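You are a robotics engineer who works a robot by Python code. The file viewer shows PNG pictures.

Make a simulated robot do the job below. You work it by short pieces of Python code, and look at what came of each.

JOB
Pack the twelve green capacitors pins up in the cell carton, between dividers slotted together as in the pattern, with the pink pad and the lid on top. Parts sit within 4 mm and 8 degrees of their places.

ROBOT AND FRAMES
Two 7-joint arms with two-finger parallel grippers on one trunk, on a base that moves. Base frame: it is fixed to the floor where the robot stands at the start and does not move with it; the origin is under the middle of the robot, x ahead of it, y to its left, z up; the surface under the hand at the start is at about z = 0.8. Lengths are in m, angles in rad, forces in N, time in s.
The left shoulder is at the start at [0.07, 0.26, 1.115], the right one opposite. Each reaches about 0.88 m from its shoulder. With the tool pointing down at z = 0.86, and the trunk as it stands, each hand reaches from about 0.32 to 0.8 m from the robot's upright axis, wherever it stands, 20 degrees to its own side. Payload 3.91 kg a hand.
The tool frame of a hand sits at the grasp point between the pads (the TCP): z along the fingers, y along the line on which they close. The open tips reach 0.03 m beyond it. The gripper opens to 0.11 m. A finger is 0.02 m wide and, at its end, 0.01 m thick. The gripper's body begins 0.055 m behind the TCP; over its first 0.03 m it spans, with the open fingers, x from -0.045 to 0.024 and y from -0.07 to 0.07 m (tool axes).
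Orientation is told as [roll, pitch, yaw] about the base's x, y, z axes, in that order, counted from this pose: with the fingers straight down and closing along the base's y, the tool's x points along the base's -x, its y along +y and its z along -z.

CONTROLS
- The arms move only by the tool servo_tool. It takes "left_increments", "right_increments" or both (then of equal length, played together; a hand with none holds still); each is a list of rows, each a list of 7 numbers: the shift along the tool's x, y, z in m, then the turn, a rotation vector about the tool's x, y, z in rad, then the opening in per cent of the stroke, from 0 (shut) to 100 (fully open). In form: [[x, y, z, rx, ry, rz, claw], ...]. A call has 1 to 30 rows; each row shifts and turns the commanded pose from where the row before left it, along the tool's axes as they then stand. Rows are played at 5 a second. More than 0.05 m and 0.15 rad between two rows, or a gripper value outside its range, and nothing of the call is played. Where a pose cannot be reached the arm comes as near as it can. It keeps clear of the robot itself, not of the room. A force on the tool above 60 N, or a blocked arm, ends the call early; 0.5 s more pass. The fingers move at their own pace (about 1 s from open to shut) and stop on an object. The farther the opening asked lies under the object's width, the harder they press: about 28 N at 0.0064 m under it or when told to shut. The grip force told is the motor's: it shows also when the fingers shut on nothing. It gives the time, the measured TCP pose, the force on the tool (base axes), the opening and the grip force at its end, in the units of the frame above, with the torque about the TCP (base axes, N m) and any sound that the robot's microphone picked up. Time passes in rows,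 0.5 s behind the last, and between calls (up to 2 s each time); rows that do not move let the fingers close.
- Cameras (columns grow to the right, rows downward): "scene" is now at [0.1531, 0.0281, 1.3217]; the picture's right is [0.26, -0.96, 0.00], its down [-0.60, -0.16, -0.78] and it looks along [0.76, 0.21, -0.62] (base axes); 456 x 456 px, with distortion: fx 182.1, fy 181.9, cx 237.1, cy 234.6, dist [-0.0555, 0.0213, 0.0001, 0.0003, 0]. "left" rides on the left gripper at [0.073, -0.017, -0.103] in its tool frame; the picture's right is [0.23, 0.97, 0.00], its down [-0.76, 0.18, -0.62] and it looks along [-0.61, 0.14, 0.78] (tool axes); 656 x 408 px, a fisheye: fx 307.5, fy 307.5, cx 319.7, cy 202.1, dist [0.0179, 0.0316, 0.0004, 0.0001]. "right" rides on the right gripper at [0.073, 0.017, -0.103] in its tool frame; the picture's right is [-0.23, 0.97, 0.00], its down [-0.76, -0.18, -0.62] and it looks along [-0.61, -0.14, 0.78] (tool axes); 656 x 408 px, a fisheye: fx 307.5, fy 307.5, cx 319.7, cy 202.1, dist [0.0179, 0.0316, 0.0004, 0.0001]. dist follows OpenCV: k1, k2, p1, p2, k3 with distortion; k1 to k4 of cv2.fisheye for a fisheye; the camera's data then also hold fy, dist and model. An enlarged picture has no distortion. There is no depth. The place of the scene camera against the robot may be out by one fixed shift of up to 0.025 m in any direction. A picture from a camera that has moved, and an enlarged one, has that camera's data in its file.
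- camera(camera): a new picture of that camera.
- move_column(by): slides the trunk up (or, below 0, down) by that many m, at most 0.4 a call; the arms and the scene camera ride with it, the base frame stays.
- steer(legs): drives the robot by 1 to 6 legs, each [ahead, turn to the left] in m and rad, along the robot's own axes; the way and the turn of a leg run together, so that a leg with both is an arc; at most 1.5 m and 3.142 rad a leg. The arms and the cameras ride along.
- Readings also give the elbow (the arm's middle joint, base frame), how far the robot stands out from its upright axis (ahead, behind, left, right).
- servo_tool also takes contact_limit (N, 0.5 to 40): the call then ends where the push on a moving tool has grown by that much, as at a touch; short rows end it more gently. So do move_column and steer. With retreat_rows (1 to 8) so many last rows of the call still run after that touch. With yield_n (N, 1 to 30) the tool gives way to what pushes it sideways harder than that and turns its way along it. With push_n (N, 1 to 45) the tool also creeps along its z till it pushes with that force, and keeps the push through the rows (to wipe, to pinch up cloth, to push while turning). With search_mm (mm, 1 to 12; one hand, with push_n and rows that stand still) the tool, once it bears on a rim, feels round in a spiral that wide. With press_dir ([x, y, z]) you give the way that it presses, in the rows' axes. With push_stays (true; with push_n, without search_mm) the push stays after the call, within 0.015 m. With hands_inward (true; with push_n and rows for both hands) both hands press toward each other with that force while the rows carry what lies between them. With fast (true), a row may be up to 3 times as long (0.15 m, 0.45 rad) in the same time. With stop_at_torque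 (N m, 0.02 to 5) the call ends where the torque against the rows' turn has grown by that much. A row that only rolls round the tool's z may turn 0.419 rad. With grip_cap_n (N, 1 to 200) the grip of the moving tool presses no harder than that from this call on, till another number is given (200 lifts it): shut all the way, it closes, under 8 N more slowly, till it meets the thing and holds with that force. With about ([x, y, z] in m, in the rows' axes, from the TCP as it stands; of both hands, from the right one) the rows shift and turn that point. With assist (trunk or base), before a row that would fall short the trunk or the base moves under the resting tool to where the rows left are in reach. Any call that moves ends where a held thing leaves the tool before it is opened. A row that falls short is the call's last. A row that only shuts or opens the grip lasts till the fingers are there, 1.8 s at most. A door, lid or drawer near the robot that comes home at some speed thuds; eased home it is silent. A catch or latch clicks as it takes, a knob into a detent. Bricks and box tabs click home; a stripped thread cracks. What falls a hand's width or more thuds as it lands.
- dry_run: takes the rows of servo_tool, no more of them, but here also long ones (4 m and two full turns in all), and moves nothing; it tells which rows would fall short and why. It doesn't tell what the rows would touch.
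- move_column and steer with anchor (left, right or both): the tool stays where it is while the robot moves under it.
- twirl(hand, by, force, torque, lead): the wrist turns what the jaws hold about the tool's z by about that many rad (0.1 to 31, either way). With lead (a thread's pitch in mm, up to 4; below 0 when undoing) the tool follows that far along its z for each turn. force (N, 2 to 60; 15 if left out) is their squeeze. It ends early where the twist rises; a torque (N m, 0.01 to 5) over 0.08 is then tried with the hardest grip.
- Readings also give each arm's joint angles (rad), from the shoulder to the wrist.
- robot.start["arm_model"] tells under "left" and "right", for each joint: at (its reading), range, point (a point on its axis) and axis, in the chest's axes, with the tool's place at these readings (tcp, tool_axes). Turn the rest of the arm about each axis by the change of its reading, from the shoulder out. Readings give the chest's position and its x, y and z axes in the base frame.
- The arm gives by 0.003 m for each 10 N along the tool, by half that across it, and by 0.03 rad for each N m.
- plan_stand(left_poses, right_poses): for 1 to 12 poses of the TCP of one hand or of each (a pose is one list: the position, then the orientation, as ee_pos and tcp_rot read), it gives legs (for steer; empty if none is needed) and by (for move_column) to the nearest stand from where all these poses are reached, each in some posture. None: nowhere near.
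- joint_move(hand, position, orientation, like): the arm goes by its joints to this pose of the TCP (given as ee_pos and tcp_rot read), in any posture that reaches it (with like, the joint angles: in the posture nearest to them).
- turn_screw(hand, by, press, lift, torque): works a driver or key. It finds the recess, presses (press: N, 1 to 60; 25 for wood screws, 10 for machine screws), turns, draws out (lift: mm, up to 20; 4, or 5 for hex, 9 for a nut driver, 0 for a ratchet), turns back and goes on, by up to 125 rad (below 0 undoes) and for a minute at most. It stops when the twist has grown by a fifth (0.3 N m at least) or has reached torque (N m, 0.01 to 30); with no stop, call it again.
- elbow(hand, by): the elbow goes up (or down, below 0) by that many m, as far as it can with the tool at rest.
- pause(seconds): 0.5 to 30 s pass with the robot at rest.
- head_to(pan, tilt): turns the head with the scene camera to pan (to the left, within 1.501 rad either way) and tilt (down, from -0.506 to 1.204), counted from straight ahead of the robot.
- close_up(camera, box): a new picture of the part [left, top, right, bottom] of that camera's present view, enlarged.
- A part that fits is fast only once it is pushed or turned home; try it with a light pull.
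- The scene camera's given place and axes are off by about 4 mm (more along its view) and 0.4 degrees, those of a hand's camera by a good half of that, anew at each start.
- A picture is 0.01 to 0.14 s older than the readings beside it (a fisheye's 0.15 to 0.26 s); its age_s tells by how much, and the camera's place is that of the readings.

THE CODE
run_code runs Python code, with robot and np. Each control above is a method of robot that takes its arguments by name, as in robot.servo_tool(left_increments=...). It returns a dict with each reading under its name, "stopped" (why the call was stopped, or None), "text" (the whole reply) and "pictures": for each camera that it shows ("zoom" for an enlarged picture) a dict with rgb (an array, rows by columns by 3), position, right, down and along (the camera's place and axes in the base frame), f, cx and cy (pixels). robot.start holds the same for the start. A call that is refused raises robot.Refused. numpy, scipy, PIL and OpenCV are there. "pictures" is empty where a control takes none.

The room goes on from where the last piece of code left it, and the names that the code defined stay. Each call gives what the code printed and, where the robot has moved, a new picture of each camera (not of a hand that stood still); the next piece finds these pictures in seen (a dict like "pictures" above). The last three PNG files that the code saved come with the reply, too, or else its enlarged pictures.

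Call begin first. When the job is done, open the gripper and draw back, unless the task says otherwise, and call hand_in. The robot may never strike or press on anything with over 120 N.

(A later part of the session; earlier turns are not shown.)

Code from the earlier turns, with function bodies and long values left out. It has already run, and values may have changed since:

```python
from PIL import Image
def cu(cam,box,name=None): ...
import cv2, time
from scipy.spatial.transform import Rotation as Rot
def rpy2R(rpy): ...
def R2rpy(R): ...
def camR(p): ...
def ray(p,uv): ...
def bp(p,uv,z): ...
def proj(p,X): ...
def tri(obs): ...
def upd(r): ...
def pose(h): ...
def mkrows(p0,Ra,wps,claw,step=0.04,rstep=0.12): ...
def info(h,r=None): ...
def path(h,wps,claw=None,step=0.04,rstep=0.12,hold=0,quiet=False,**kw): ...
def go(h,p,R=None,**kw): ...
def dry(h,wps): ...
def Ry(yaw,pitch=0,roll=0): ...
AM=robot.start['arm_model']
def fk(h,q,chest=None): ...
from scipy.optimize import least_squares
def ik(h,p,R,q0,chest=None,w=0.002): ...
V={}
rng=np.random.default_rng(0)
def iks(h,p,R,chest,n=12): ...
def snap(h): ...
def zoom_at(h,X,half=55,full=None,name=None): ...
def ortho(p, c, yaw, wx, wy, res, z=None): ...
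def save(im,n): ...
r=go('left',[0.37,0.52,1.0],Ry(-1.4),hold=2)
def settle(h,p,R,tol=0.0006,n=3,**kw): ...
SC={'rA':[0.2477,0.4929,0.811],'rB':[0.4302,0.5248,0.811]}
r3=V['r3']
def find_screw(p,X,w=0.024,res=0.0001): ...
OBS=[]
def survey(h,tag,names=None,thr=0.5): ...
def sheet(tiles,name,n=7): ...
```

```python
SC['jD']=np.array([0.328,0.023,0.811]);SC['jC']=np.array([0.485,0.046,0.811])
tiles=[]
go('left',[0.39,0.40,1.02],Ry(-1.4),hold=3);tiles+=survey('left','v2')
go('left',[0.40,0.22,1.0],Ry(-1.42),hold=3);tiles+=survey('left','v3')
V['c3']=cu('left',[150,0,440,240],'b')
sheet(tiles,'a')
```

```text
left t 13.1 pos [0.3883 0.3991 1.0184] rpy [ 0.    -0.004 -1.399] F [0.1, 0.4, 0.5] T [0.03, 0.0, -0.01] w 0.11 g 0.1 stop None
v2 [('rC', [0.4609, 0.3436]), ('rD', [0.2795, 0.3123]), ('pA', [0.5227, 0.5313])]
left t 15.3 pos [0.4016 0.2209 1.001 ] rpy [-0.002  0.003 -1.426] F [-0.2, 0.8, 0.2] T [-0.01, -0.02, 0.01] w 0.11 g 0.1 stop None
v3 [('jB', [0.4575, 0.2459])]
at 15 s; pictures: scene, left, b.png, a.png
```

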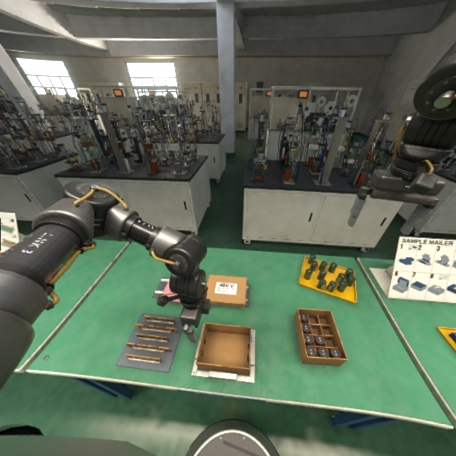

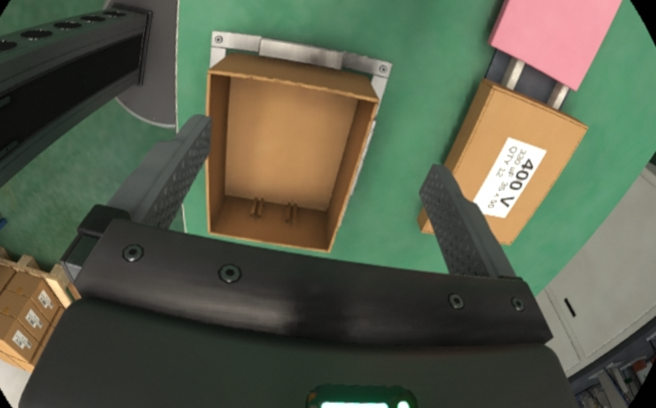

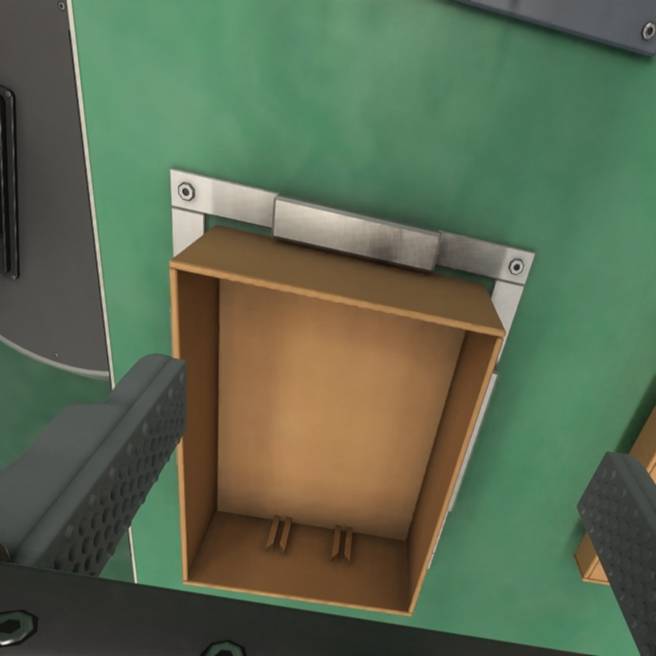

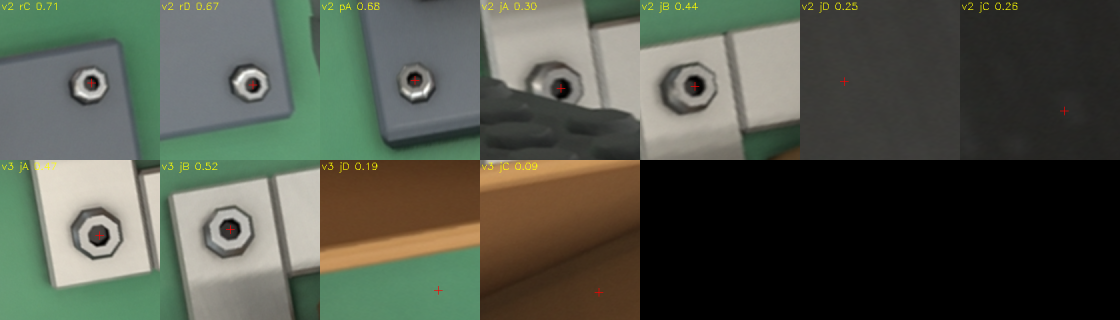

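```python
def find_screw(p,X,w=0.02,res=0.0001):
    im,inv=ortho(p,X,0,w,w,res)
    g=im.astype(np.float32).mean(2)
    n=26;yy,xx=np.mgrid[-n:n+1,-n:n+1];rr=np.hypot(xx,yy)*res
    T=np.where(rr<0.00135,-1.,1.).astype(np.float32)
    T=cv2.GaussianBlur(T,(0,0),2)
    m=np.nan_to_num(cv2.matchTemplate(g,T,cv2.TM_CCOEFF_NORMED,mask=(rr<0.0025).astype(np.float32)),posinf=0,neginf=0)
    _,mx,_,(c,r)=cv2.minMaxLoc(m);c+=n;r+=n
    v=im.copy();cv2.drawMarker(v,(c,r),(255,0,0),cv2.MARKER_CROSS,12,1)
    return proj(p,inv(c,r)),mx,v
OBS[:]=[o for o in OBS if o['tag']!='v3']
tiles=survey('left','v3',thr=0.75)
go('left',[0.42,0.14,1.0],Ry(-2.2),hold=3);tiles+=survey('left','v4',thr=0.75)
go('left',[0.45,0.15,1.0],Ry(-2.99),hold=3);tiles+=survey('left','v5',thr=0.75)
V['c5']=cu('left',[170,0,460,240],'b')
sheet(tiles,'a')
```

```text
v3 [('jA', [0.2997, 0.2182]), ('jB', [0.4576, 0.2459])]
left t 17.4 pos [0.4185 0.1405 0.999 ] rpy [-0.001 -0.005 -2.199] F [0.0, -0.1, 0.8] T [0.01, 0.01, -0.01] w 0.11 g 0.0 stop None
v4 [('jA', [0.3019, 0.2168])]
left t 19.5 pos [0.4505 0.1489 1.    ] rpy [ 0.     0.003 -2.988] F [-0.5, -0.4, -0.3] T [0.0, 0.0, -0.02] w 0.11 g 0.0 stop None
v5 [('jB', [0.4578, 0.2432]), ('jC', [0.4924, 0.0443])]
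at 20 s; pictures: scene, left, b.png, a.png
```

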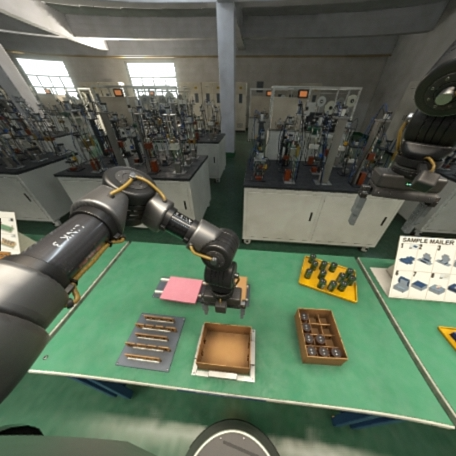

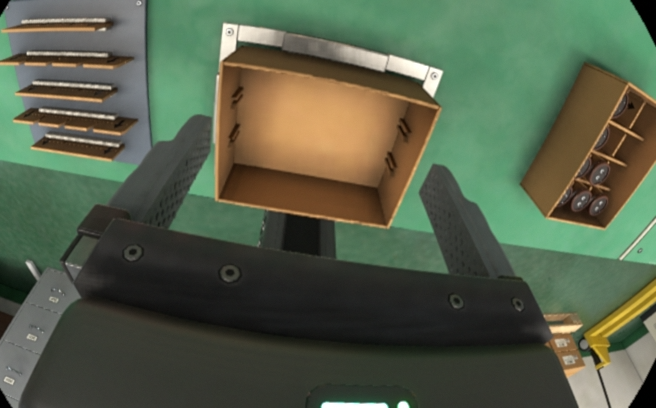

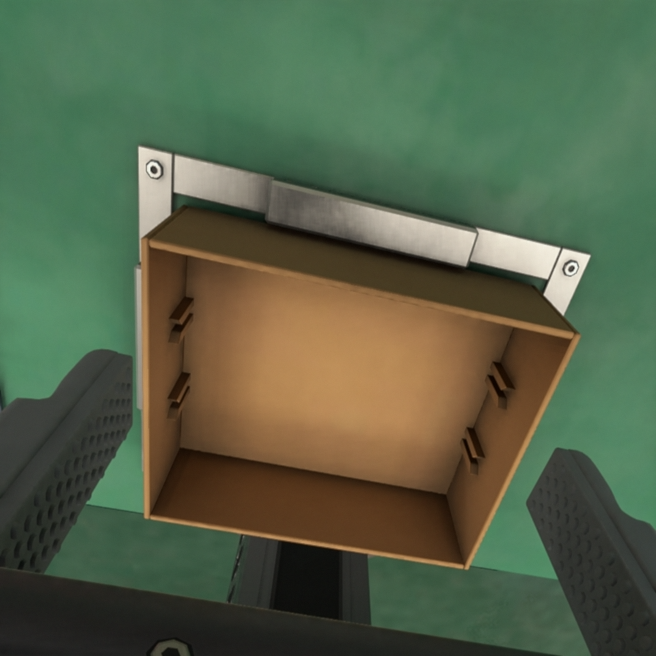

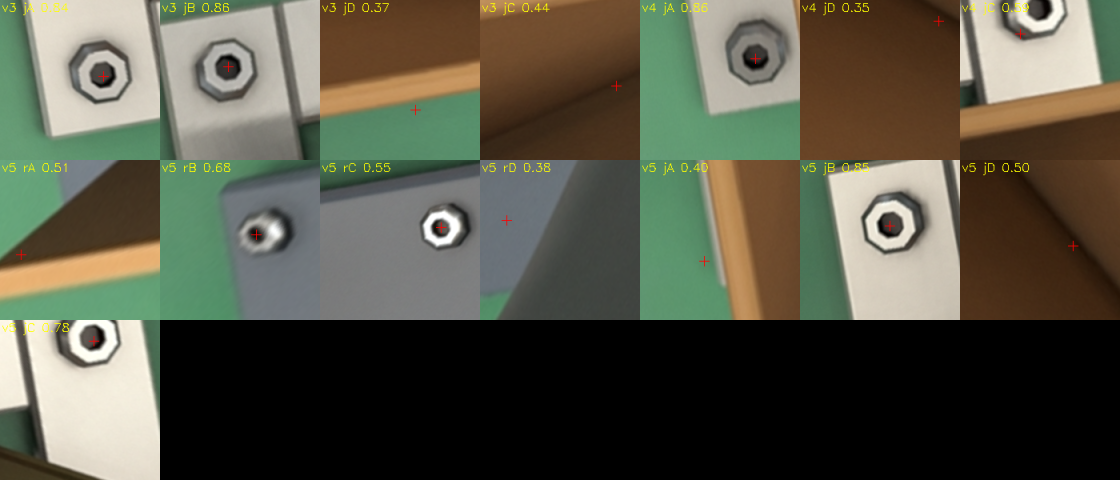

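```python
def find_screw(p,X,w=0.02,res=0.0001):
    im,inv=ortho(p,X,0,w,w,res)
    g=im.astype(np.float32).mean(2)
    big=np.linalg.norm(np.array(X)[:2]-[0.396,0.13])<0.16
    r0,r1=(0.00145,0.0026) if big else (0.0011,0.0020)
    n=26;yy,xx=np.mgrid[-n:n+1,-n:n+1];rr=np.hypot(xx,yy)*res
    T=cv2.GaussianBlur(np.where(rr<r0,-1.,1.).astype(np.float32),(0,0),2)
    M=(rr<r1).astype(np.float32);T=(T-T[M>0].mean())*M
    m=cv2.matchTemplate(np.log(g+20),T,cv2.TM_CCORR)/(T*T).sum()
    _,mx,_,(c,r)=cv2.minMaxLoc(m);c+=n;r+=n
    v=im.copy();cv2.drawMarker(v,(c,r),(255,0,0),cv2.MARKER_CROSS,12,1)
    return proj(p,inv(c,r)),mx,v
SC['jA']=np.array([0.3007,0.2175,0.811]);SC['jB']=np.array([0.4577,0.2445,0.811]);SC['jC']=np.array([0.4924,0.0443,0.811]);SC['jD']=SC['jA']+SC['jC']-SC['jB']
OBS[:]=[o for o in OBS if o['tag']!='v5']
tiles=survey('left','v5',thr=0.3)
go('left',[0.44,0.15,1.10],Ry(-2.97,0,0),hold=3);tiles+=survey('left','v6',thr=0.3)
go('left',[0.43,0.40,1.04],Ry(-2.97),hold=3);tiles+=survey('left','v7',thr=0.3)
V['r7']=cu('left',[180,0,450,240],'b')
sheet(tiles,'a')
```

```text
v5 [('rB', [0.4309, 0.5226]), ('rC', [0.4628, 0.3403]), ('jB', [0.4578, 0.2432]), ('jC', [0.4928, 0.0443])]
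left t 20.8 pos [0.4373 0.1493 1.1003] rpy [ 0.002  0.004 -2.972] F [0.6, -0.2, 1.1] T [0.0, -0.01, 0.01] w 0.11 g 0.0 stop None
v6 [('rA', [0.25, 0.4898]), ('rD', [0.2816, 0.3076]), ('jA', [0.3004, 0.2152]), ('jB', [0.4585, 0.2422]), ('jC', [0.4931, 0.0433])]
left t 23.0 pos [0.4306 0.4015 1.0392] rpy [ 0.002 -0.003 -2.969] F [0.6, -0.3, -0.3] T [0.0, 0.0, 0.02] w 0.11 g 0.1 stop None
v7 [('rA', [0.2483, 0.491]), ('rB', [0.4311, 0.5228]), ('rC', [0.4629, 0.34]), ('rD', [0.2802, 0.3083]), ('jA', [0.2993, 0.2165]), ('jB', [0.4577, 0.2439]), ('jC', [0.4923, 0.0453])]
at 23 s; pictures: scene, left, b.png, a.png
```

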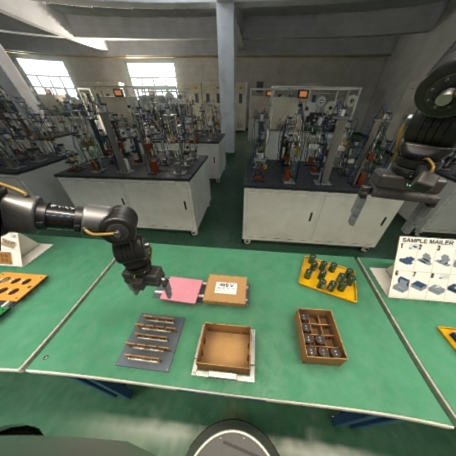

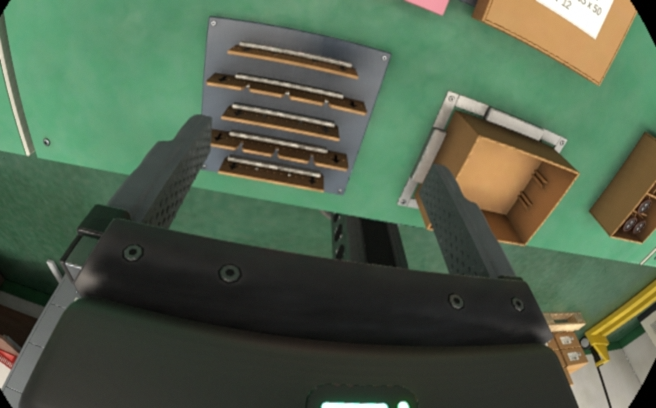

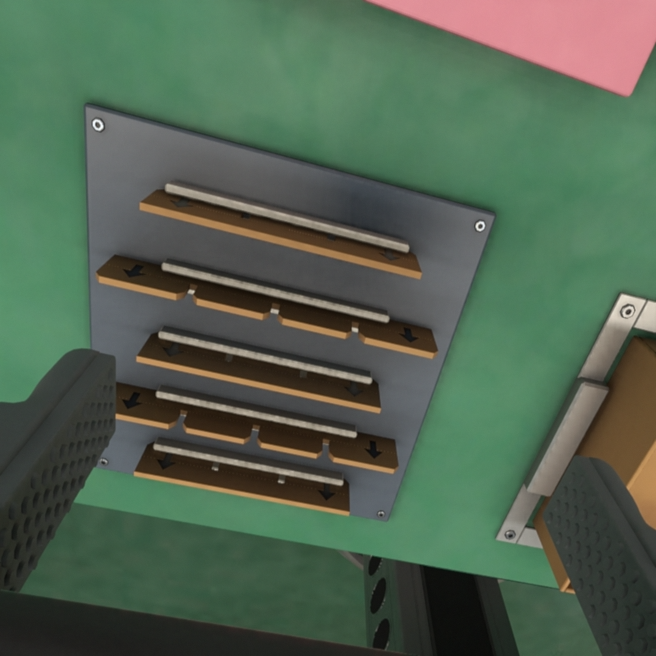

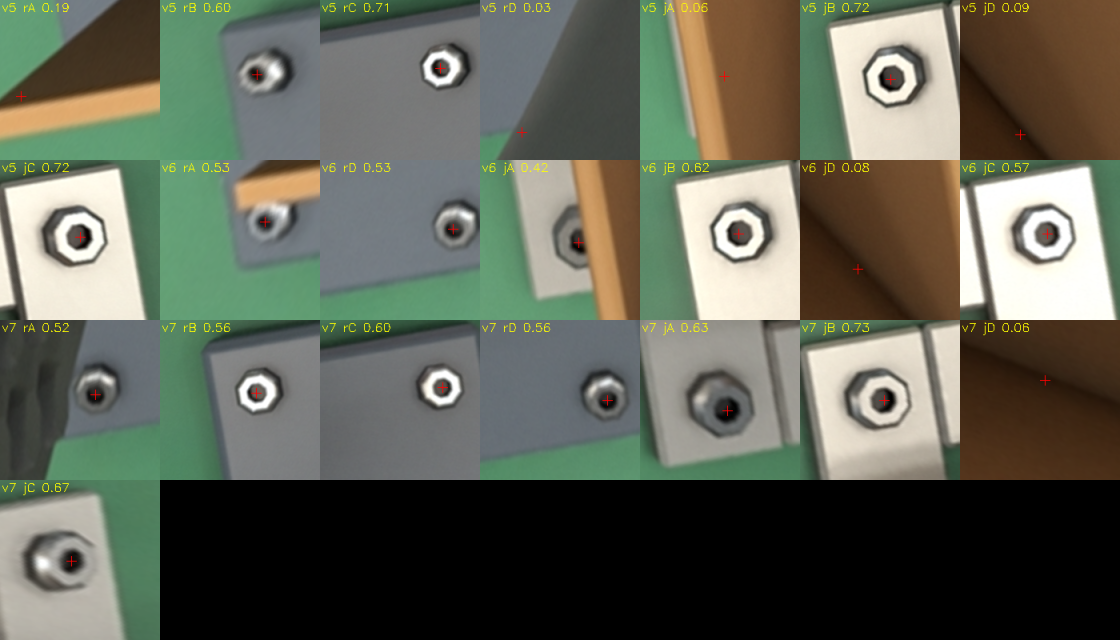

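```python
def rel(h):
    r=robot.camera(camera=h);p=r['pictures'][h];a,B=pose(h)
    return B.T@(np.array(p['position'])-a),B.T@np.array(p['along']),[k for k in r.keys()]
print(rel('left'))
tiles=[]
path('left',[([0.38,0.38,1.04],Ry(-1.6)),([0.33,0.33,1.06],Ry(-0.4))],hold=3);tiles+=survey('left','v8',thr=0.3);print(rel('left'))
V['r8']=cu('left',[290,0,560,240],'b')
go('left',[0.38,0.17,1.02],Ry(-0.3,0.25),hold=3);tiles+=survey('left','v9',thr=0.3);print(rel('left'))
V['c9']=cu('left',[170,0,440,240],'c')
sheet(tiles,'a')
def corr(p,x):
    q=dict(p);C=camR(p);C2=C@Rot.from_rotvec(x[3:6]).as_matrix()
    q['position']=np.array(p['position'])+C@x[:3];q['right'],q['down'],q['along']=C2.T
    return q
def calib(h,obs,fixed=None):
    ks=sorted({o['k'] for o in obs}-set(fixed or {}));tags=sorted({o['tag'] for o in obs})
    def f(x,pr=False):
        res=[]
        for o in obs:
            X=fixed[o['k']] if fixed and o['k'] in fixed else x[6+3*ks.index(o['k']):][:3]
            t=x[6+3*len(ks)+6*tags.index(o['tag']):][:6]
            q=corr(o['p'],x[:6]+t);d=ray(q,o['u'])[0];v=X-q['position'];e=v-d*(d@v)
            res+=list(e/0.00015)
            if pr: print(o['tag'],o['k'],(e*1000).round(2))
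        res+=list(x[:3]/0.003)+list(x[3:6]/0.005)
        for i in range(len(tags)):
            t=x[6+3*len(ks)+6*i:][:6];res+=list(t[:3]/0.0005)+list(t[3:]/0.001)
        return np.array(res)
    x0=np.r_[np.zeros(6),np.array([SC[k] for k in ks]).ravel(),np.zeros(6*len(tags))]
    s=least_squares(f,x0,loss='soft_l1',f_scale=2,x_scale=0.001)
    cov=np.linalg.inv(s.jac.T@s.jac)
    print('offset',s.x[:6],'sd',np.sqrt(np.diag(cov))[:6],'cost',s.cost,len(obs))
    P={k:s.x[6+3*i:][:3] for i,k in enumerate(ks)};print(P)
    print(dict(zip(tags,(s.x[6+3*len(ks):].reshape(-1,6)*1000).round(1).tolist())))
    return s.x[:6],P
xl,P=calib('left',OBS)
```

```text
(array([ 0.0731, -0.0164, -0.1039]), array([-0.6093,  0.1385,  0.7807]), ['stopped', 'text', 'taken', 'pictures'])
left t 28.0 pos [0.3323 0.3305 1.0619] rpy [ 0.005  0.003 -0.398] F [-0.3, -0.2, 0.4] T [0.02, -0.02, -0.01] w 0.11 g 0.0 stop None
v8 [('rB', [0.4291, 0.5266]), ('rC', [0.4608, 0.3443]), ('rD', [0.2785, 0.3127]), ('pA', [0.5229, 0.5327]), ('jA', [0.2964, 0.2203]), ('jB', [0.4545, 0.2478]), ('jD', [0.3308, 0.0214])]
(array([ 0.0745, -0.0185, -0.1032]), array([-0.6072,  0.1415,  0.782 ]), ['stopped', 'text', 'taken', 'pictures'])
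left t 29.9 pos [0.3788 0.1687 1.0208] rpy [-0.004  0.253 -0.299] F [0.9, 0.1, -0.9] T [-0.02, 0.0, -0.01] w 0.11 g 0.1 stop None
v9 [('rA', [0.2507, 0.4913]), ('rB', [0.4324, 0.5227]), ('rC', [0.4639, 0.341]), ('rD', [0.282, 0.3096]), ('pA', [0.5261, 0.5289]), ('jA', [0.3002, 0.2169]), ('jB', [0.4582, 0.2442]), ('jD', [0.3345, 0.0179])]
(array([ 0.0719, -0.0161, -0.1024]), array([-0.6082,  0.1417,  0.7811]), ['stopped', 'text', 'taken', 'pictures'])
offset [-0.0021 -0.0037  0.0052  0.0007  0.0028 -0.0036] sd [0.0004 0.0016 0.0023 0.0011 0.0012 0.0015] cost 20.251574680470938 42
{'jA': array([0.2973, 0.2166, 0.8012]), 'jB': array([0.4567, 0.2449, 0.8012]), 'jC': array([0.4926, 0.0439, 0.8002]), 'jD': array([0.3331, 0.0156, 0.8009]), 'pA': array([0.5233, 0.532 , 0.8024]), 'rA': array([0.2459, 0.4926, 0.8028]), 'rB': array([0.429 , 0.5254, 0.8026]), 'rC': array([0.4617, 0.3423, 0.8026]), 'rD': array([0.2787, 0.3096, 0.8026])}
{'v1': [-0.1, 0.3, 0.1, -0.5, -0.4, 0.3], 'v2': [0.8, 0.7, -0.7, -0.3, 0.9, 0.1], 'v3': [0.1, -0.3, 0.1, 0.2, -0.2, 0.5], 'v4': [-0.3, 0.4, 0.0, -0.4, -0.3, -0.4], 'v5': [0.6, -0.6, 0.2, 0.4, -0.0, 1.0], 'v6': [-0.1, 0.2, -0.3, 0.0, -0.2, -0.5], 'v7': [-0.7, -0.3, 0.6, 0.0, -0.2, -0.1], 'v8': [-0.6, 0.1, 0.3, -0.3, -0.3, -0.4], 'v9': [0.4, -0.5, -0.2, 1.1, 0.8, -0.7]}
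at 30 s; pictures: scene, left, b.png, c.png, a.png
```

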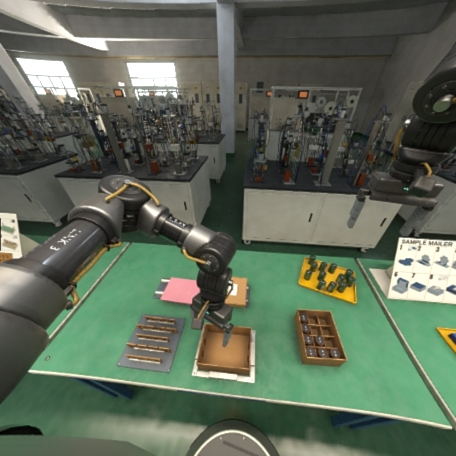

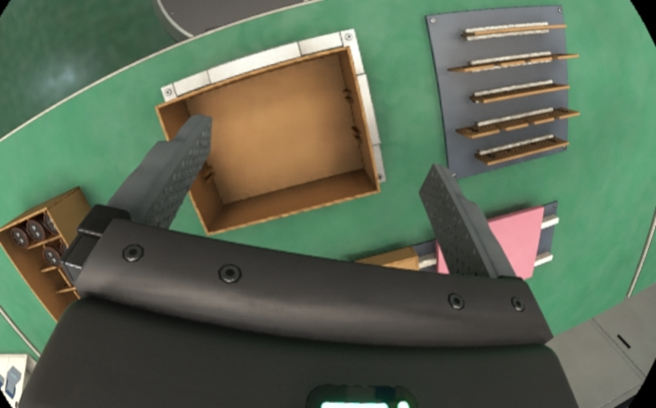

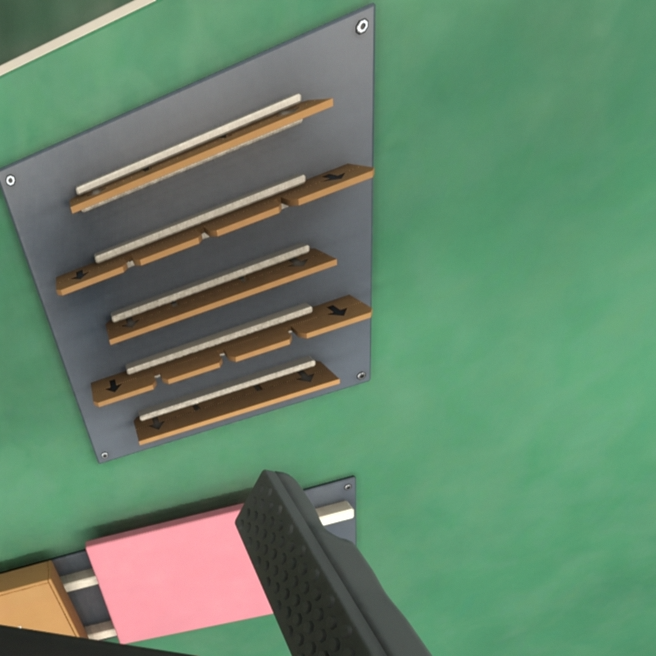

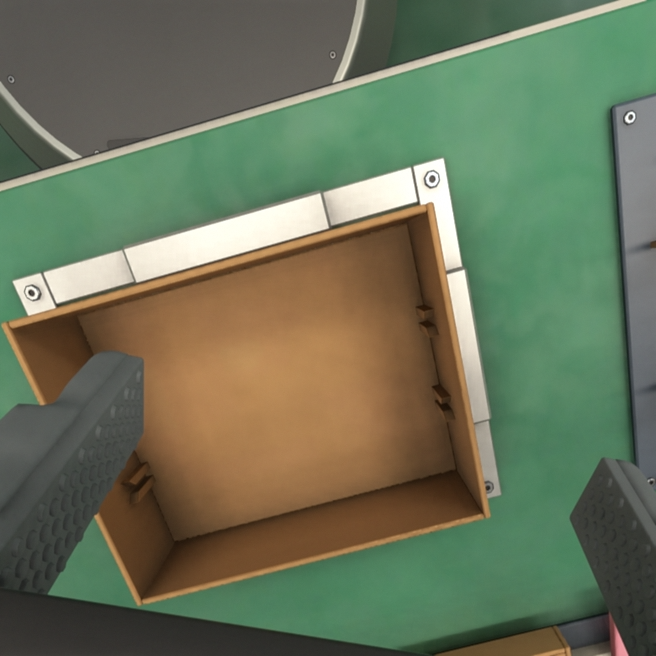

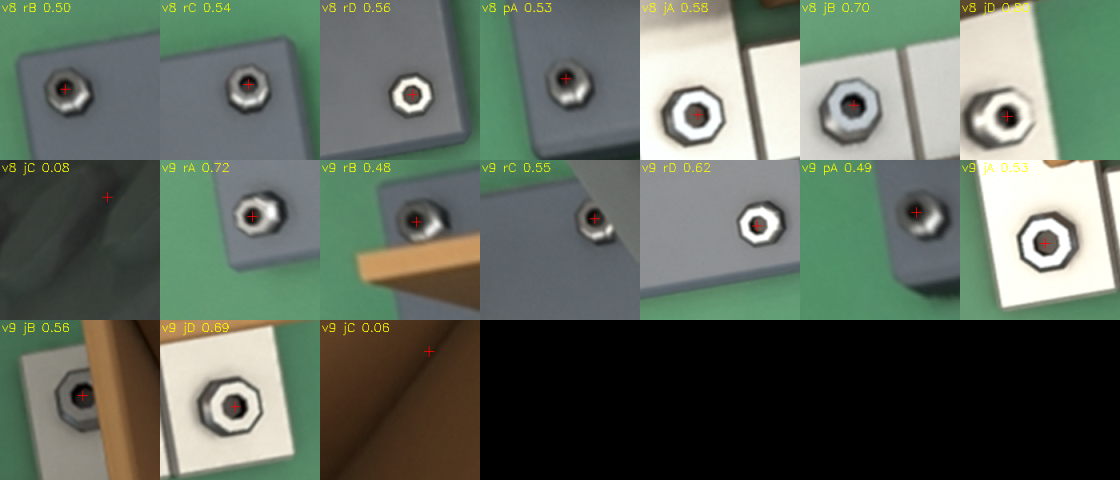

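```python
path('left',[([0.40,0.40,1.0],Ry(-1.0)),([0.42,0.60,0.95],Ry(-1.4))],claw=0,hold=2)
go('left',[0.42,0.61,0.855],Ry(-1.4),hold=2)
p,R=pose('left')
r=go('left',p+[0,0,-0.04],R,step=0.002,contact_limit=3)
print(r['text'])
r=upd(robot.pause(seconds=1));info('left')
V['ft']=cu('left',[260,90,400,230],'a')
```

```text
left t 33.3 pos [0.4209 0.6016 0.9504] rpy [ 0.002  0.002 -1.399] F [0.7, -0.1, -1.0] T [0.01, 0.0, 0.01] w 0.0 g 21.5 stop None
left t 34.7 pos [0.4214 0.6069 0.8544] rpy [ 0.     0.002 -1.405] F [0.7, -0.2, -0.4] T [0.0, 0.03, -0.01] w 0.0 g 21.5 stop None
left t 38.2 pos [0.4202 0.6093 0.83  ] rpy [ 0.     0.001 -1.403] F [1.5, -1.3, 0.2] T [-0.01, -0.06, -0.04] w 0.0 g 22.5 stop stopped in row 15 (left hand): the force on the tool changed by as much as was asked; the commanded pose now lies on the row's line, as far along as the tool got
t: 38.2
left_ee_pos: [0.4202, 0.6093, 0.83]
left_tcp_rot: [0.0, 0.001, -1.403]
left_wrist_force: [1.5, -1.3, 0.2]
left_ft_torque: [-0.01, -0.06, -0.04]
left_width: 0.0
left_grasp_force: 22.5
left_joint angles: [1.159, 1.018, -2.131, 1.098, -0.648, 0.166, 0.398]
left_elbow: [0.2647, 0.5704, 1.2751]
right_ee_pos: [0.5834, -0.209, 1.3455]
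right_tcp_rot: [0.0, 0.0, 0.001]
right_wrist_force: [-0.1, 0.3, 0.6]
right_ft_torque: [0.0, 0.03, -0.02]
right_width: 0.11
right_grasp_force: 0.0
right_joint angles: [2.236, 0.274, -2.084, 1.309, -1.468, 0.689, 2.473]
right_elbow: [0.3717, -0.3366, 1.5937]
left joints allow a turn about the tool's z of: [3.491, -2.967]
trunk travel left (down, up): [-0.888, 0.052]
robot x, y, heading: [0.002, 0.0026, -0.001]
stands out: [0.638, 0.284, 0.706, 0.419]
chest position: [-0.0004, 0.0003, 1.3774]
chest axes: [[1.0, 0.0, -0.0002], [0.0, 1.0, -0.0002], [0.0002, 0.0002, 1.0]]
head pan, tilt: [0.267, 0.67]
stopped in row 15 (left hand): the force on the tool changed by as much as was asked; the commanded pose now lies on the row's line, as far along as the tool got
left t 39.2 pos [0.4202 0.6093 0.83  ] rpy [ 0.     0.002 -1.403] F [0.5, -1.3, 0.4] T [-0.01, 0.02, 0.0] w 0.0 g 22.1 stop None
at 39 s; pictures: scene, left, a.png
```

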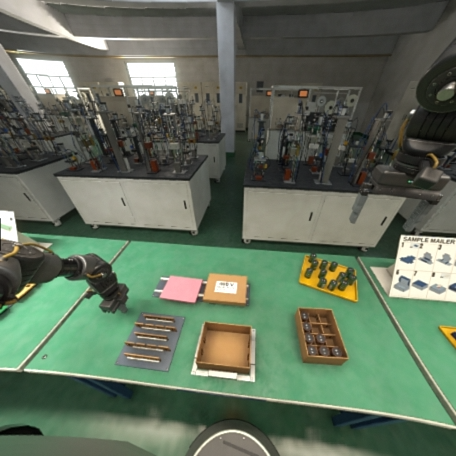

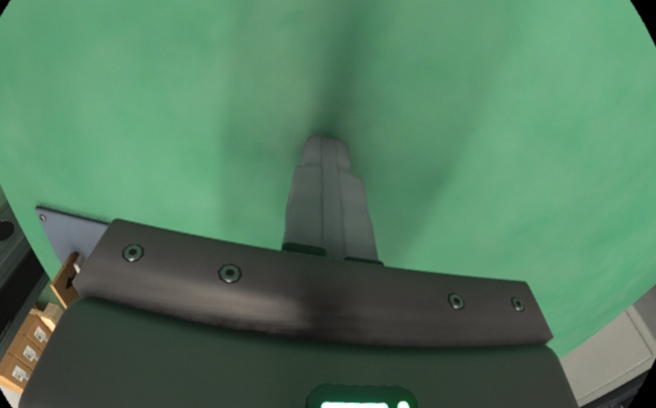

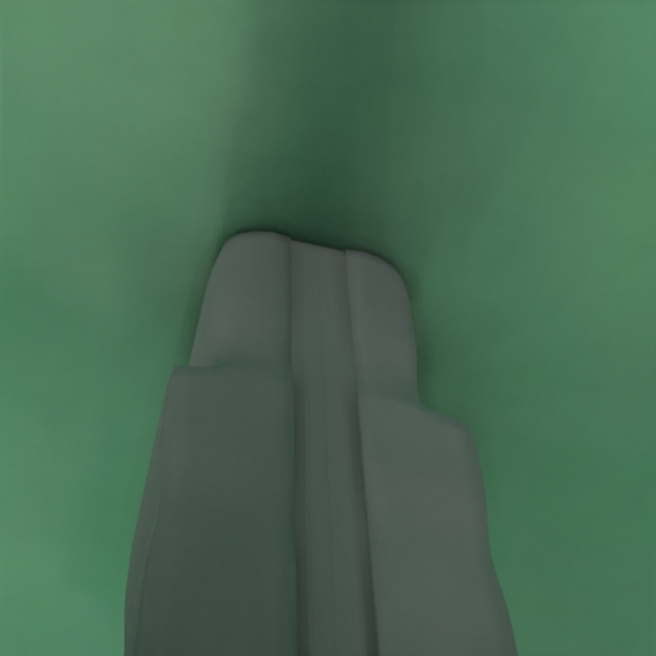

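```python
ft=V['ft']
def totool(h,p,x):
    # camera p (nominal pose) expressed in tool frame through the nominal mount, with correction x
    s=1 if h=='left' else -1
    al=np.array([-0.6078,0.1412*s,0.7815]);al/=np.linalg.norm(al)
    ri=np.array([0.2263*s,0.9741,0]);ri-=al*(ri@al);ri/=np.linalg.norm(ri)
    q=dict(p);q['position']=np.array([0.073,-0.017*s,-0.103]);q['right']=ri;q['along']=al;q['down']=np.cross(al,ri)
    return corr(q,x)
for x in [np.zeros(6),xl]:
    print(bp(totool('left',ft,x),[(291,238),(319,245),(346,251)],0.03))
go('left',[0.42,0.60,0.95],Ry(-1.4),quiet=True)
def calib(h,obs,fixed=None,extra=None):
    ks=sorted({o['k'] for o in obs}-set(fixed or {}));tags=sorted({o['tag'] for o in obs})
    def f(x):
        res=[]
        for o in obs:
            X=fixed[o['k']] if fixed and o['k'] in fixed else x[6+3*ks.index(o['k']):][:3]
            t=x[6+3*len(ks)+6*tags.index(o['tag']):][:6]
            q=corr(o['p'],x[:6]+t);d=ray(q,o['u'])[0];v=X-q['position'];e=v-d*(d@v)
            res+=list(e/0.00015)
        res+=list(x[:3]/0.002)+list(x[3:6]/0.004)
        for i in range(len(tags)):
            t=x[6+3*len(ks)+6*i:][:6];res+=list(t[:3]/0.0007)+list(t[3:]/0.001)
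        if extra: res+=extra(x,{k:x[6+3*i:][:3] for i,k in enumerate(ks)})
        return np.array(res)
    x0=np.r_[np.zeros(6),np.array([SC[k] for k in ks]).ravel(),np.zeros(6*len(tags))]
    s=least_squares(f,x0,loss='soft_l1',f_scale=3,x_scale=0.001)
    cov=np.linalg.inv(s.jac.T@s.jac)
    print('offset',s.x[:6],'sd',np.sqrt(np.diag(cov))[:6],'cost',s.cost,len(obs))
    P={k:s.x[6+3*i:][:3] for i,k in enumerate(ks)};print(P)
    T=dict(zip(tags,s.x[6+3*len(ks):].reshape(-1,6)))
    print({k:(v*1000).round(1).tolist() for k,v in T.items()})
    return s.x[:6],P,T
def ex(x,P):
    t=bp(totool('left',ft,x[:6]),(319,245),0.03)
    return [(P['rC'][2]-0.8055)/0.001,t[1]/0.0002]
xl,P,TT=calib('left',OBS,extra=ex)
print(bp(totool('left',ft,xl),[(291,238),(319,245),(346,251)],0.03))
XC={'left':xl}
c3=corr(V['c3'],xl+TT['v3']);c5=corr(V['c5'],xl+TT['v5']);c9=corr(V['c9'],xl+TT['v9']);c1=corr(V['c1'],xl)
print('NL',tri([(c3,(170,263)),(c5,(144,517)),(c9,(433,204))]))
print('FL',tri([(c3,(505,332)),(c5,(141,239)),(c9,(490,517))]))
print('FR',tri([(c3,(412,615)),(c5,(580,334)),(c9,(137,604))]))
print('NR',tri([(c3,(183,582)),(c5,(469,569)),(c9,(2,324))]))
print('floor FL',tri([(c5,(187,257)),(c9,(454,469))]),'floor NR',tri([(c3,(217,512)),(c5,(447,494))]),'FR',tri([(c3,(407,539)),(c9,(175,540))]))
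```

```text
[[ 0.0087 -0.0006  0.03  ]
 [ 0.0086  0.0025  0.03  ]
 [ 0.0086  0.0055  0.03  ]]
[[ 0.0111 -0.0031  0.03  ]
 [ 0.011  -0.0002  0.03  ]
 [ 0.011   0.0027  0.03  ]]
offset [-0.0023 -0.0021  0.0028  0.0005  0.0031 -0.0036] sd [0.0003 0.0006 0.0009 0.0011 0.0012 0.0016] cost 17.403266995047225 42
{'jA': array([0.2973, 0.2166, 0.8041]), 'jB': array([0.4568, 0.245 , 0.804 ]), 'jC': array([0.4928, 0.0439, 0.8031]), 'jD': array([0.3331, 0.0156, 0.8036]), 'pA': array([0.5233, 0.5322, 0.8053]), 'rA': array([0.2459, 0.4927, 0.8056]), 'rB': array([0.4289, 0.5255, 0.8054]), 'rC': array([0.4617, 0.3424, 0.8054]), 'rD': array([0.2786, 0.3097, 0.8054])}
{'v1': [-0.1, 0.3, 0.1, -0.4, -0.2, 0.4], 'v2': [1.0, 0.8, -0.7, -0.2, 0.7, 0.0], 'v3': [0.2, -0.3, 0.3, 0.0, -0.1, 0.5], 'v4': [-0.3, 0.5, 0.1, -0.3, -0.1, -0.2], 'v5': [0.7, -0.5, 0.2, 0.3, -0.2, 0.8], 'v6': [-0.1, 0.3, -0.4, 0.0, -0.1, -0.5], 'v7': [-0.8, -0.3, 0.8, -0.1, 0.0, -0.1], 'v8': [-0.6, 0.1, 0.4, -0.3, -0.1, -0.3], 'v9': [0.7, -1.0, -0.4, 1.0, 0.7, -0.7]}
[[ 0.0099 -0.003   0.03  ]
 [ 0.0098  0.0001  0.03  ]
 [ 0.0098  0.003   0.03  ]]
NL (array([0.3124, 0.2063, 0.8697]), [array([ 0.8, -0.6]), array([0.1, 0.6]), array([-0.3,  0. ])])
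FL (array([0.4465, 0.2305, 0.8696]), [array([0.1, 0.5]), array([-0.2, -0.3]), array([ 0.2, -0.5])])
FR (array([0.4786, 0.0537, 0.8676]), [array([-1.2, -0.3]), array([ 0.8, -0.4]), array([0.9, 0.7])])
NR (array([0.3431, 0.0291, 0.8675]), [array([0.1, 0.6]), array([-1. , -0.8]), array([-1.2, -0.5])])
floor FL (array([0.4344, 0.2197, 0.8304]), [array([-1.7, -0.5]), array([-1.3,  0. ])]) floor NR (array([0.3462, 0.0331, 0.8016]), [array([ 0.4, -0.4]), array([0.2, 0.5])]) FR (array([0.4759, 0.0563, 0.798 ]), [array([-0.7, -0.6]), array([-0.1,  1. ])])
at 41 s; pictures: scene, left
```

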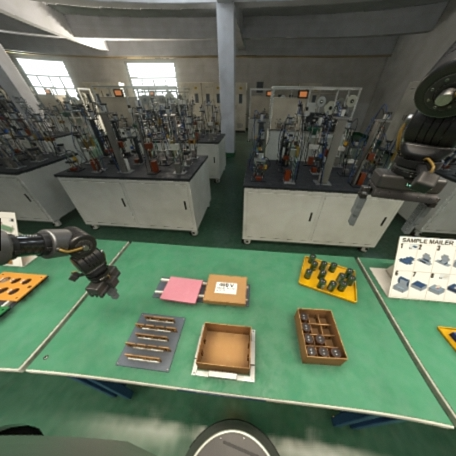

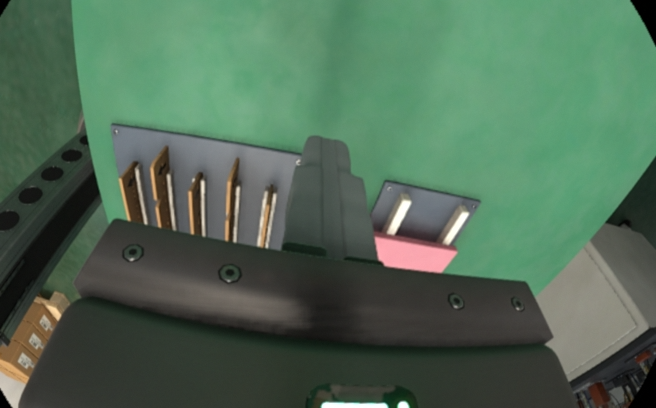

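```python
r3=corr(V['r3'],xl+TT['v1']);r7=corr(V['r7'],xl+TT['v7']);r8=corr(V['r8'],xl+TT['v8'])
print('S3',tri([(r3,(430,361)),(r7,(140,206)),(r8,(338,382))]),tri([(r3,(368,573)),(r7,(421,274)),(r8,(139,441))]))
print('S2',tri([(r7,(137,359)),(r8,(335,262))]),tri([(r3,(246,553)),(r7,(380,409)),(r8,(111,341))]))
print('L2',tri([(r3,(303,585)),(r7,(436,354)),(r8,(96,404))]))
RC=np.mean([P[k] for k in ['rA','rB','rC','rD']],0);RY=np.arctan2(*((P['rB']-P['rA'])+(P['rC']-P['rD']))[1::-1]);print(RC,RY)
def vortho(p,c,ex,w,hh,res):
    # picture on a vertical plane through c, right = ex, up = z
    nx,nz=int(round(w/res)),int(round(hh/res));c=np.array(c,float);ex=np.array(ex,float)
    A,B=np.meshgrid((np.arange(nx)+.5-nx/2)*res,(nz/2-np.arange(nz)-.5)*res)
    X=c+A[...,None]*ex+B[...,None]*np.array([0,0,1.])
    u=proj(p,X.reshape(-1,3)).reshape(nz,nx,2).astype(np.float32)
    return cv2.remap(p['rgb'],u[...,0],u[...,1],cv2.INTER_CUBIC)
def grid(im,res,stepm=0.01,col=(0,255,255)):
    im=im.copy();H,W=im.shape[:2];s=stepm/res
    for k in range(-40,41):
        x=int(round(W/2+k*s-.5));y=int(round(H/2+k*s-.5));L=12 if k%5==0 else 6
        if 0<=x<W: im[:L,x]=col;im[-L:,x]=col
        if 0<=y<H: im[y,:L]=col;im[y,-L:]=col
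    return im
save(np.hstack([grid(ortho(p,[RC[0],RC[1],0.8415],RY,0.2,0.2,0.0004)[0],0.0004) for p in (r3,r7,r8)]),'a')
```

```text
S3 (array([0.4131, 0.4953, 0.8365]), [array([1.3, 4.5]), array([-1.4, -2.7]), array([ 1. , -3.8])]) (array([0.4364, 0.3663, 0.8377]), [array([-1. , -0.5]), array([-0.6, -0.4]), array([-0.4,  1.1])])
S2 (array([0.3424, 0.4808, 0.84  ]), [array([ 0.2, -0. ]), array([ 0.2, -0.1])]) (array([0.3656, 0.3541, 0.839 ]), [array([-0.7, -0.5]), array([-0.7, -0. ]), array([-0.7,  1.2])])
L2 (array([0.4047, 0.3406, 0.8368]), [array([-0.9,  0.3]), array([-0.6, -0.9]), array([-0.3,  0.4])])
[0.3538 0.4176 0.8055] 0.17693837462706372
at 41 s; pictures: a.png
```

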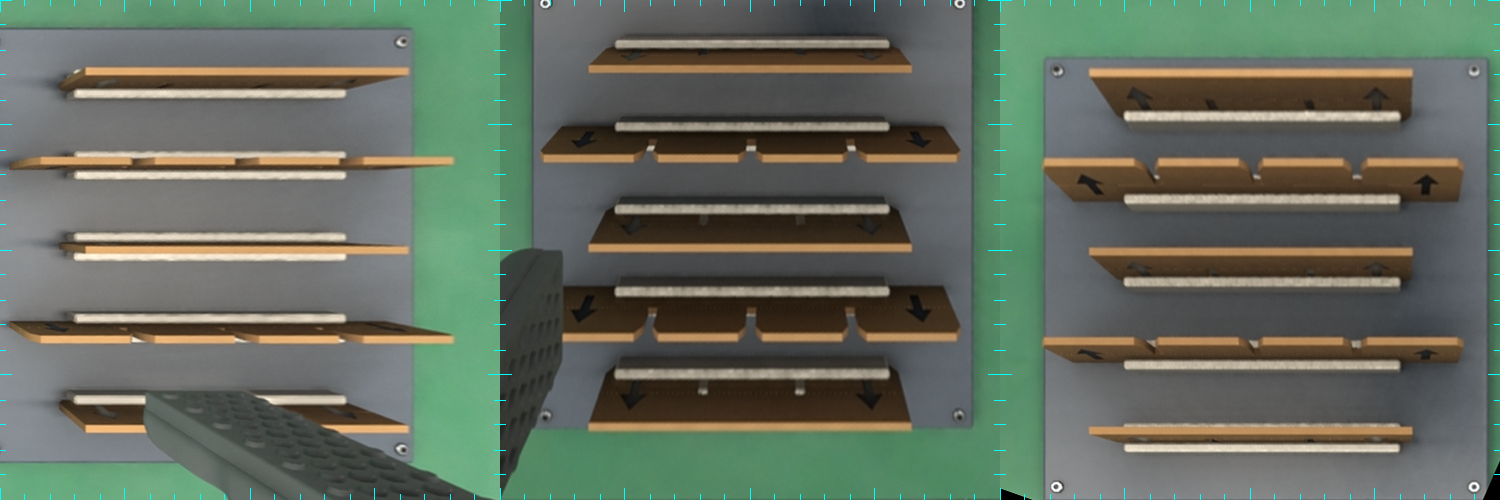

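```python
CC=np.array([0.3951,0.1301,0.0]);CY=0.1763
cx_=np.array([np.cos(CY),np.sin(CY),0]);cy_=np.array([-np.sin(CY),np.cos(CY),0]);ez=np.array([0,0,1.])
def cw(a,b,z): return CC+a*cx_+b*cy_+z*ez
def wc(X): 
    d=np.array(X)-CC; return np.stack([d@cx_,d@cy_,d@ez],-1)
def rw(a,b,z): return np.array([RC[0],RC[1],0])+a*cx_+b*cy_+z*ez
def zc(h,X,half=55,name=None,full=None):
    p=zoom_at(h,X,half,full,name); return corr(p,XC[h]) if p is not None else None
YG=CY-np.pi/2
go('left',cw(0,0.07,0.96),Ry(YG),claw=100,hold=3)
g1=zc('left',cw(0,-0.085,0.825),55,'a')
go('left',cw(0,0.0,0.96),Ry(YG,0,0.0),hold=3)
g2=zc('left',cw(0,-0.085,0.825),60,'b')
save(np.vstack([grid(vortho(r8,rw(0.036,0,0.822),-cy_,0.19,0.05,0.0002),0.0002),grid(vortho(r7,rw(-0.036,0,0.822),-cy_,0.19,0.05,0.0002),0.0002),grid(vortho(r7,rw(-0.072,0,0.822),-cy_,0.19,0.05,0.0002),0.0002)]),'c')
```

```text
left t 43.8 pos [0.3843 0.1983 0.9628] rpy [ 0.     0.    -1.392] F [0.4, 0.0, -0.7] T [0.01, 0.03, -0.03] w 0.11 g 0.1 stop None
left t 45.3 pos [0.3943 0.1334 0.9571] rpy [-0.003 -0.005 -1.391] F [1.0, -0.1, -0.2] T [-0.03, -0.03, 0.01] w 0.11 g 0.2 stop None
at 45 s; pictures: scene, left, a.png, b.png, c.png
```

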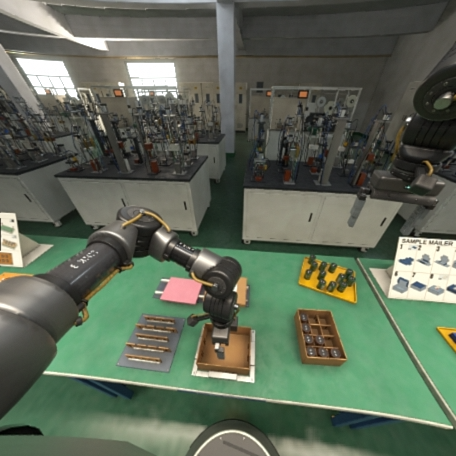

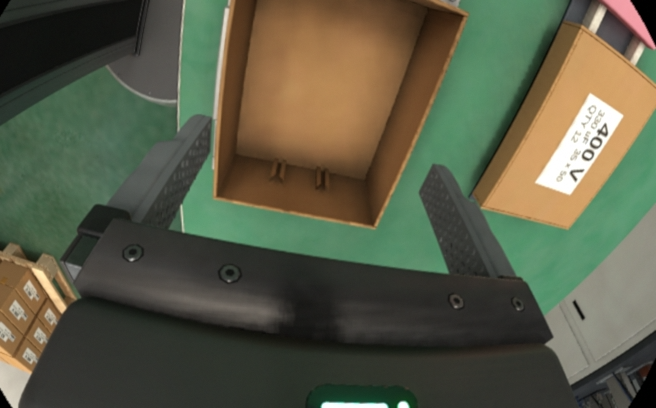

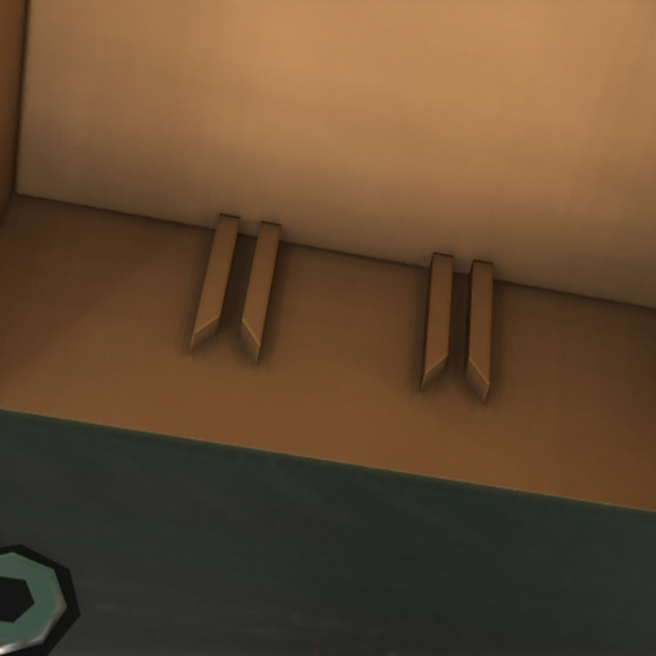

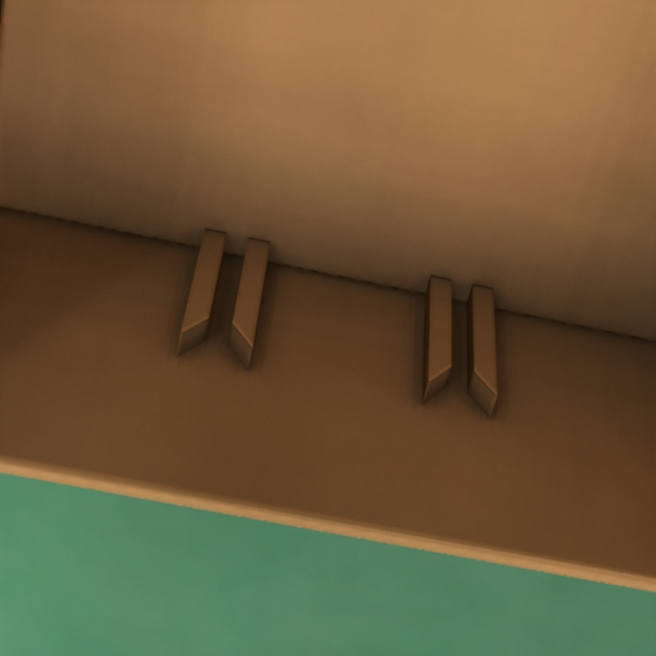

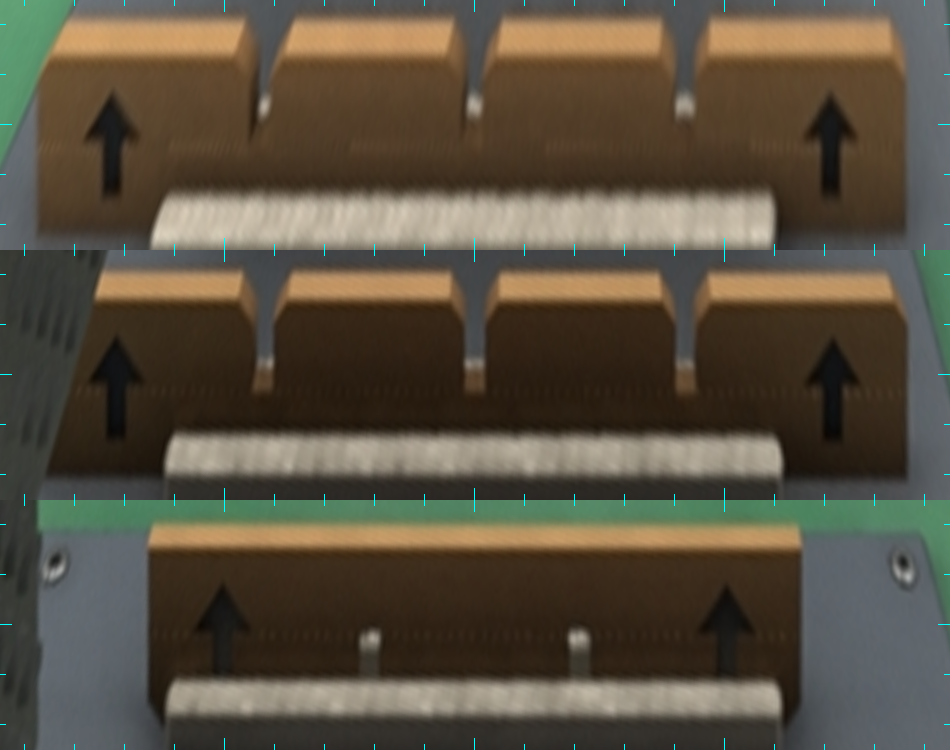

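```python
for a_,b_ in [((221,214),(205,230)),((240,217),(226,232)),((261,222),(248,239)),((280,225),(270,241)),((433,253),(430,277)),((453,255),(452,280)),((473,261),(472,286)),((493,263),(494,288)),((194,333),(182,331)),((491,386),(497,393))]:
    X,e=tri([(g1,a_),(g2,b_)]);print(wc(X),e,wc(bp(g2,b_,0.8025)),wc(bp(g1,a_,0.8025)))
save(np.hstack([grid(ortho(p,cw(0,0,0.8686),CY,0.15,0.2,0.00025)[0],0.00025) for p in (c5,c9)]),'a')
save(np.hstack([grid(ortho(p,cw(0,0,0.8686),CY,0.15,0.2,0.00025)[0],0.00025) for p in (c3,c1)]),'b')
```

```text
[-0.0268 -0.079   0.8057] [array([-1.3, -0.1]), array([1.1, 0.3])] [-0.0271 -0.0809  0.8025] [-0.0267 -0.0817  0.8025]
[-0.0231 -0.0776  0.8071] [array([-1. , -0.1]), array([0.9, 0.2])] [-0.0234 -0.0804  0.8025] [-0.023  -0.0816  0.8025]
[-0.0191 -0.0786  0.8063] [array([-1. , -0.1]), array([0.9, 0.2])] [-0.0193 -0.0809  0.8025] [-0.0189 -0.0819  0.8025]
[-0.0154 -0.0771  0.8079] [array([-0.3,  0. ]), array([0.1, 0.1])] [-0.0153 -0.0804  0.8025] [-0.0153 -0.0818  0.8025]
[ 0.0144 -0.079   0.8058] [array([-0.7, -0.1]), array([0.5, 0.2])] [ 0.0147 -0.081   0.8025] [ 0.015  -0.0818  0.8025]
[ 0.0184 -0.0788  0.8055] [array([-0.2,  0. ]), array([0. , 0.1])] [ 0.0188 -0.0806  0.8025] [ 0.0189 -0.0814  0.8025]
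[ 0.0223 -0.0788  0.8062] [array([-0.8, -0.1]), array([0.6, 0.3])] [ 0.0228 -0.081   0.8025] [ 0.023  -0.082   0.8025]
[ 0.0261 -0.0779  0.8068] [array([-0.5, -0.1]), array([0.3, 0.2])] [ 0.0268 -0.0805  0.8025] [ 0.027  -0.0816  0.8025]
[-0.0268 -0.0777  0.8397] [array([-0.8, -0. ]), array([0.7, 0.2])] [-0.0282 -0.1038  0.8025] [-0.0281 -0.1145  0.8025]
[ 0.0259 -0.0766  0.8412] [array([-2.2, -0.7]), array([2.2, 0.9])] [ 0.0335 -0.1037  0.8025] [ 0.0341 -0.115   0.8025]
at 45 s; pictures: a.png, b.png
```

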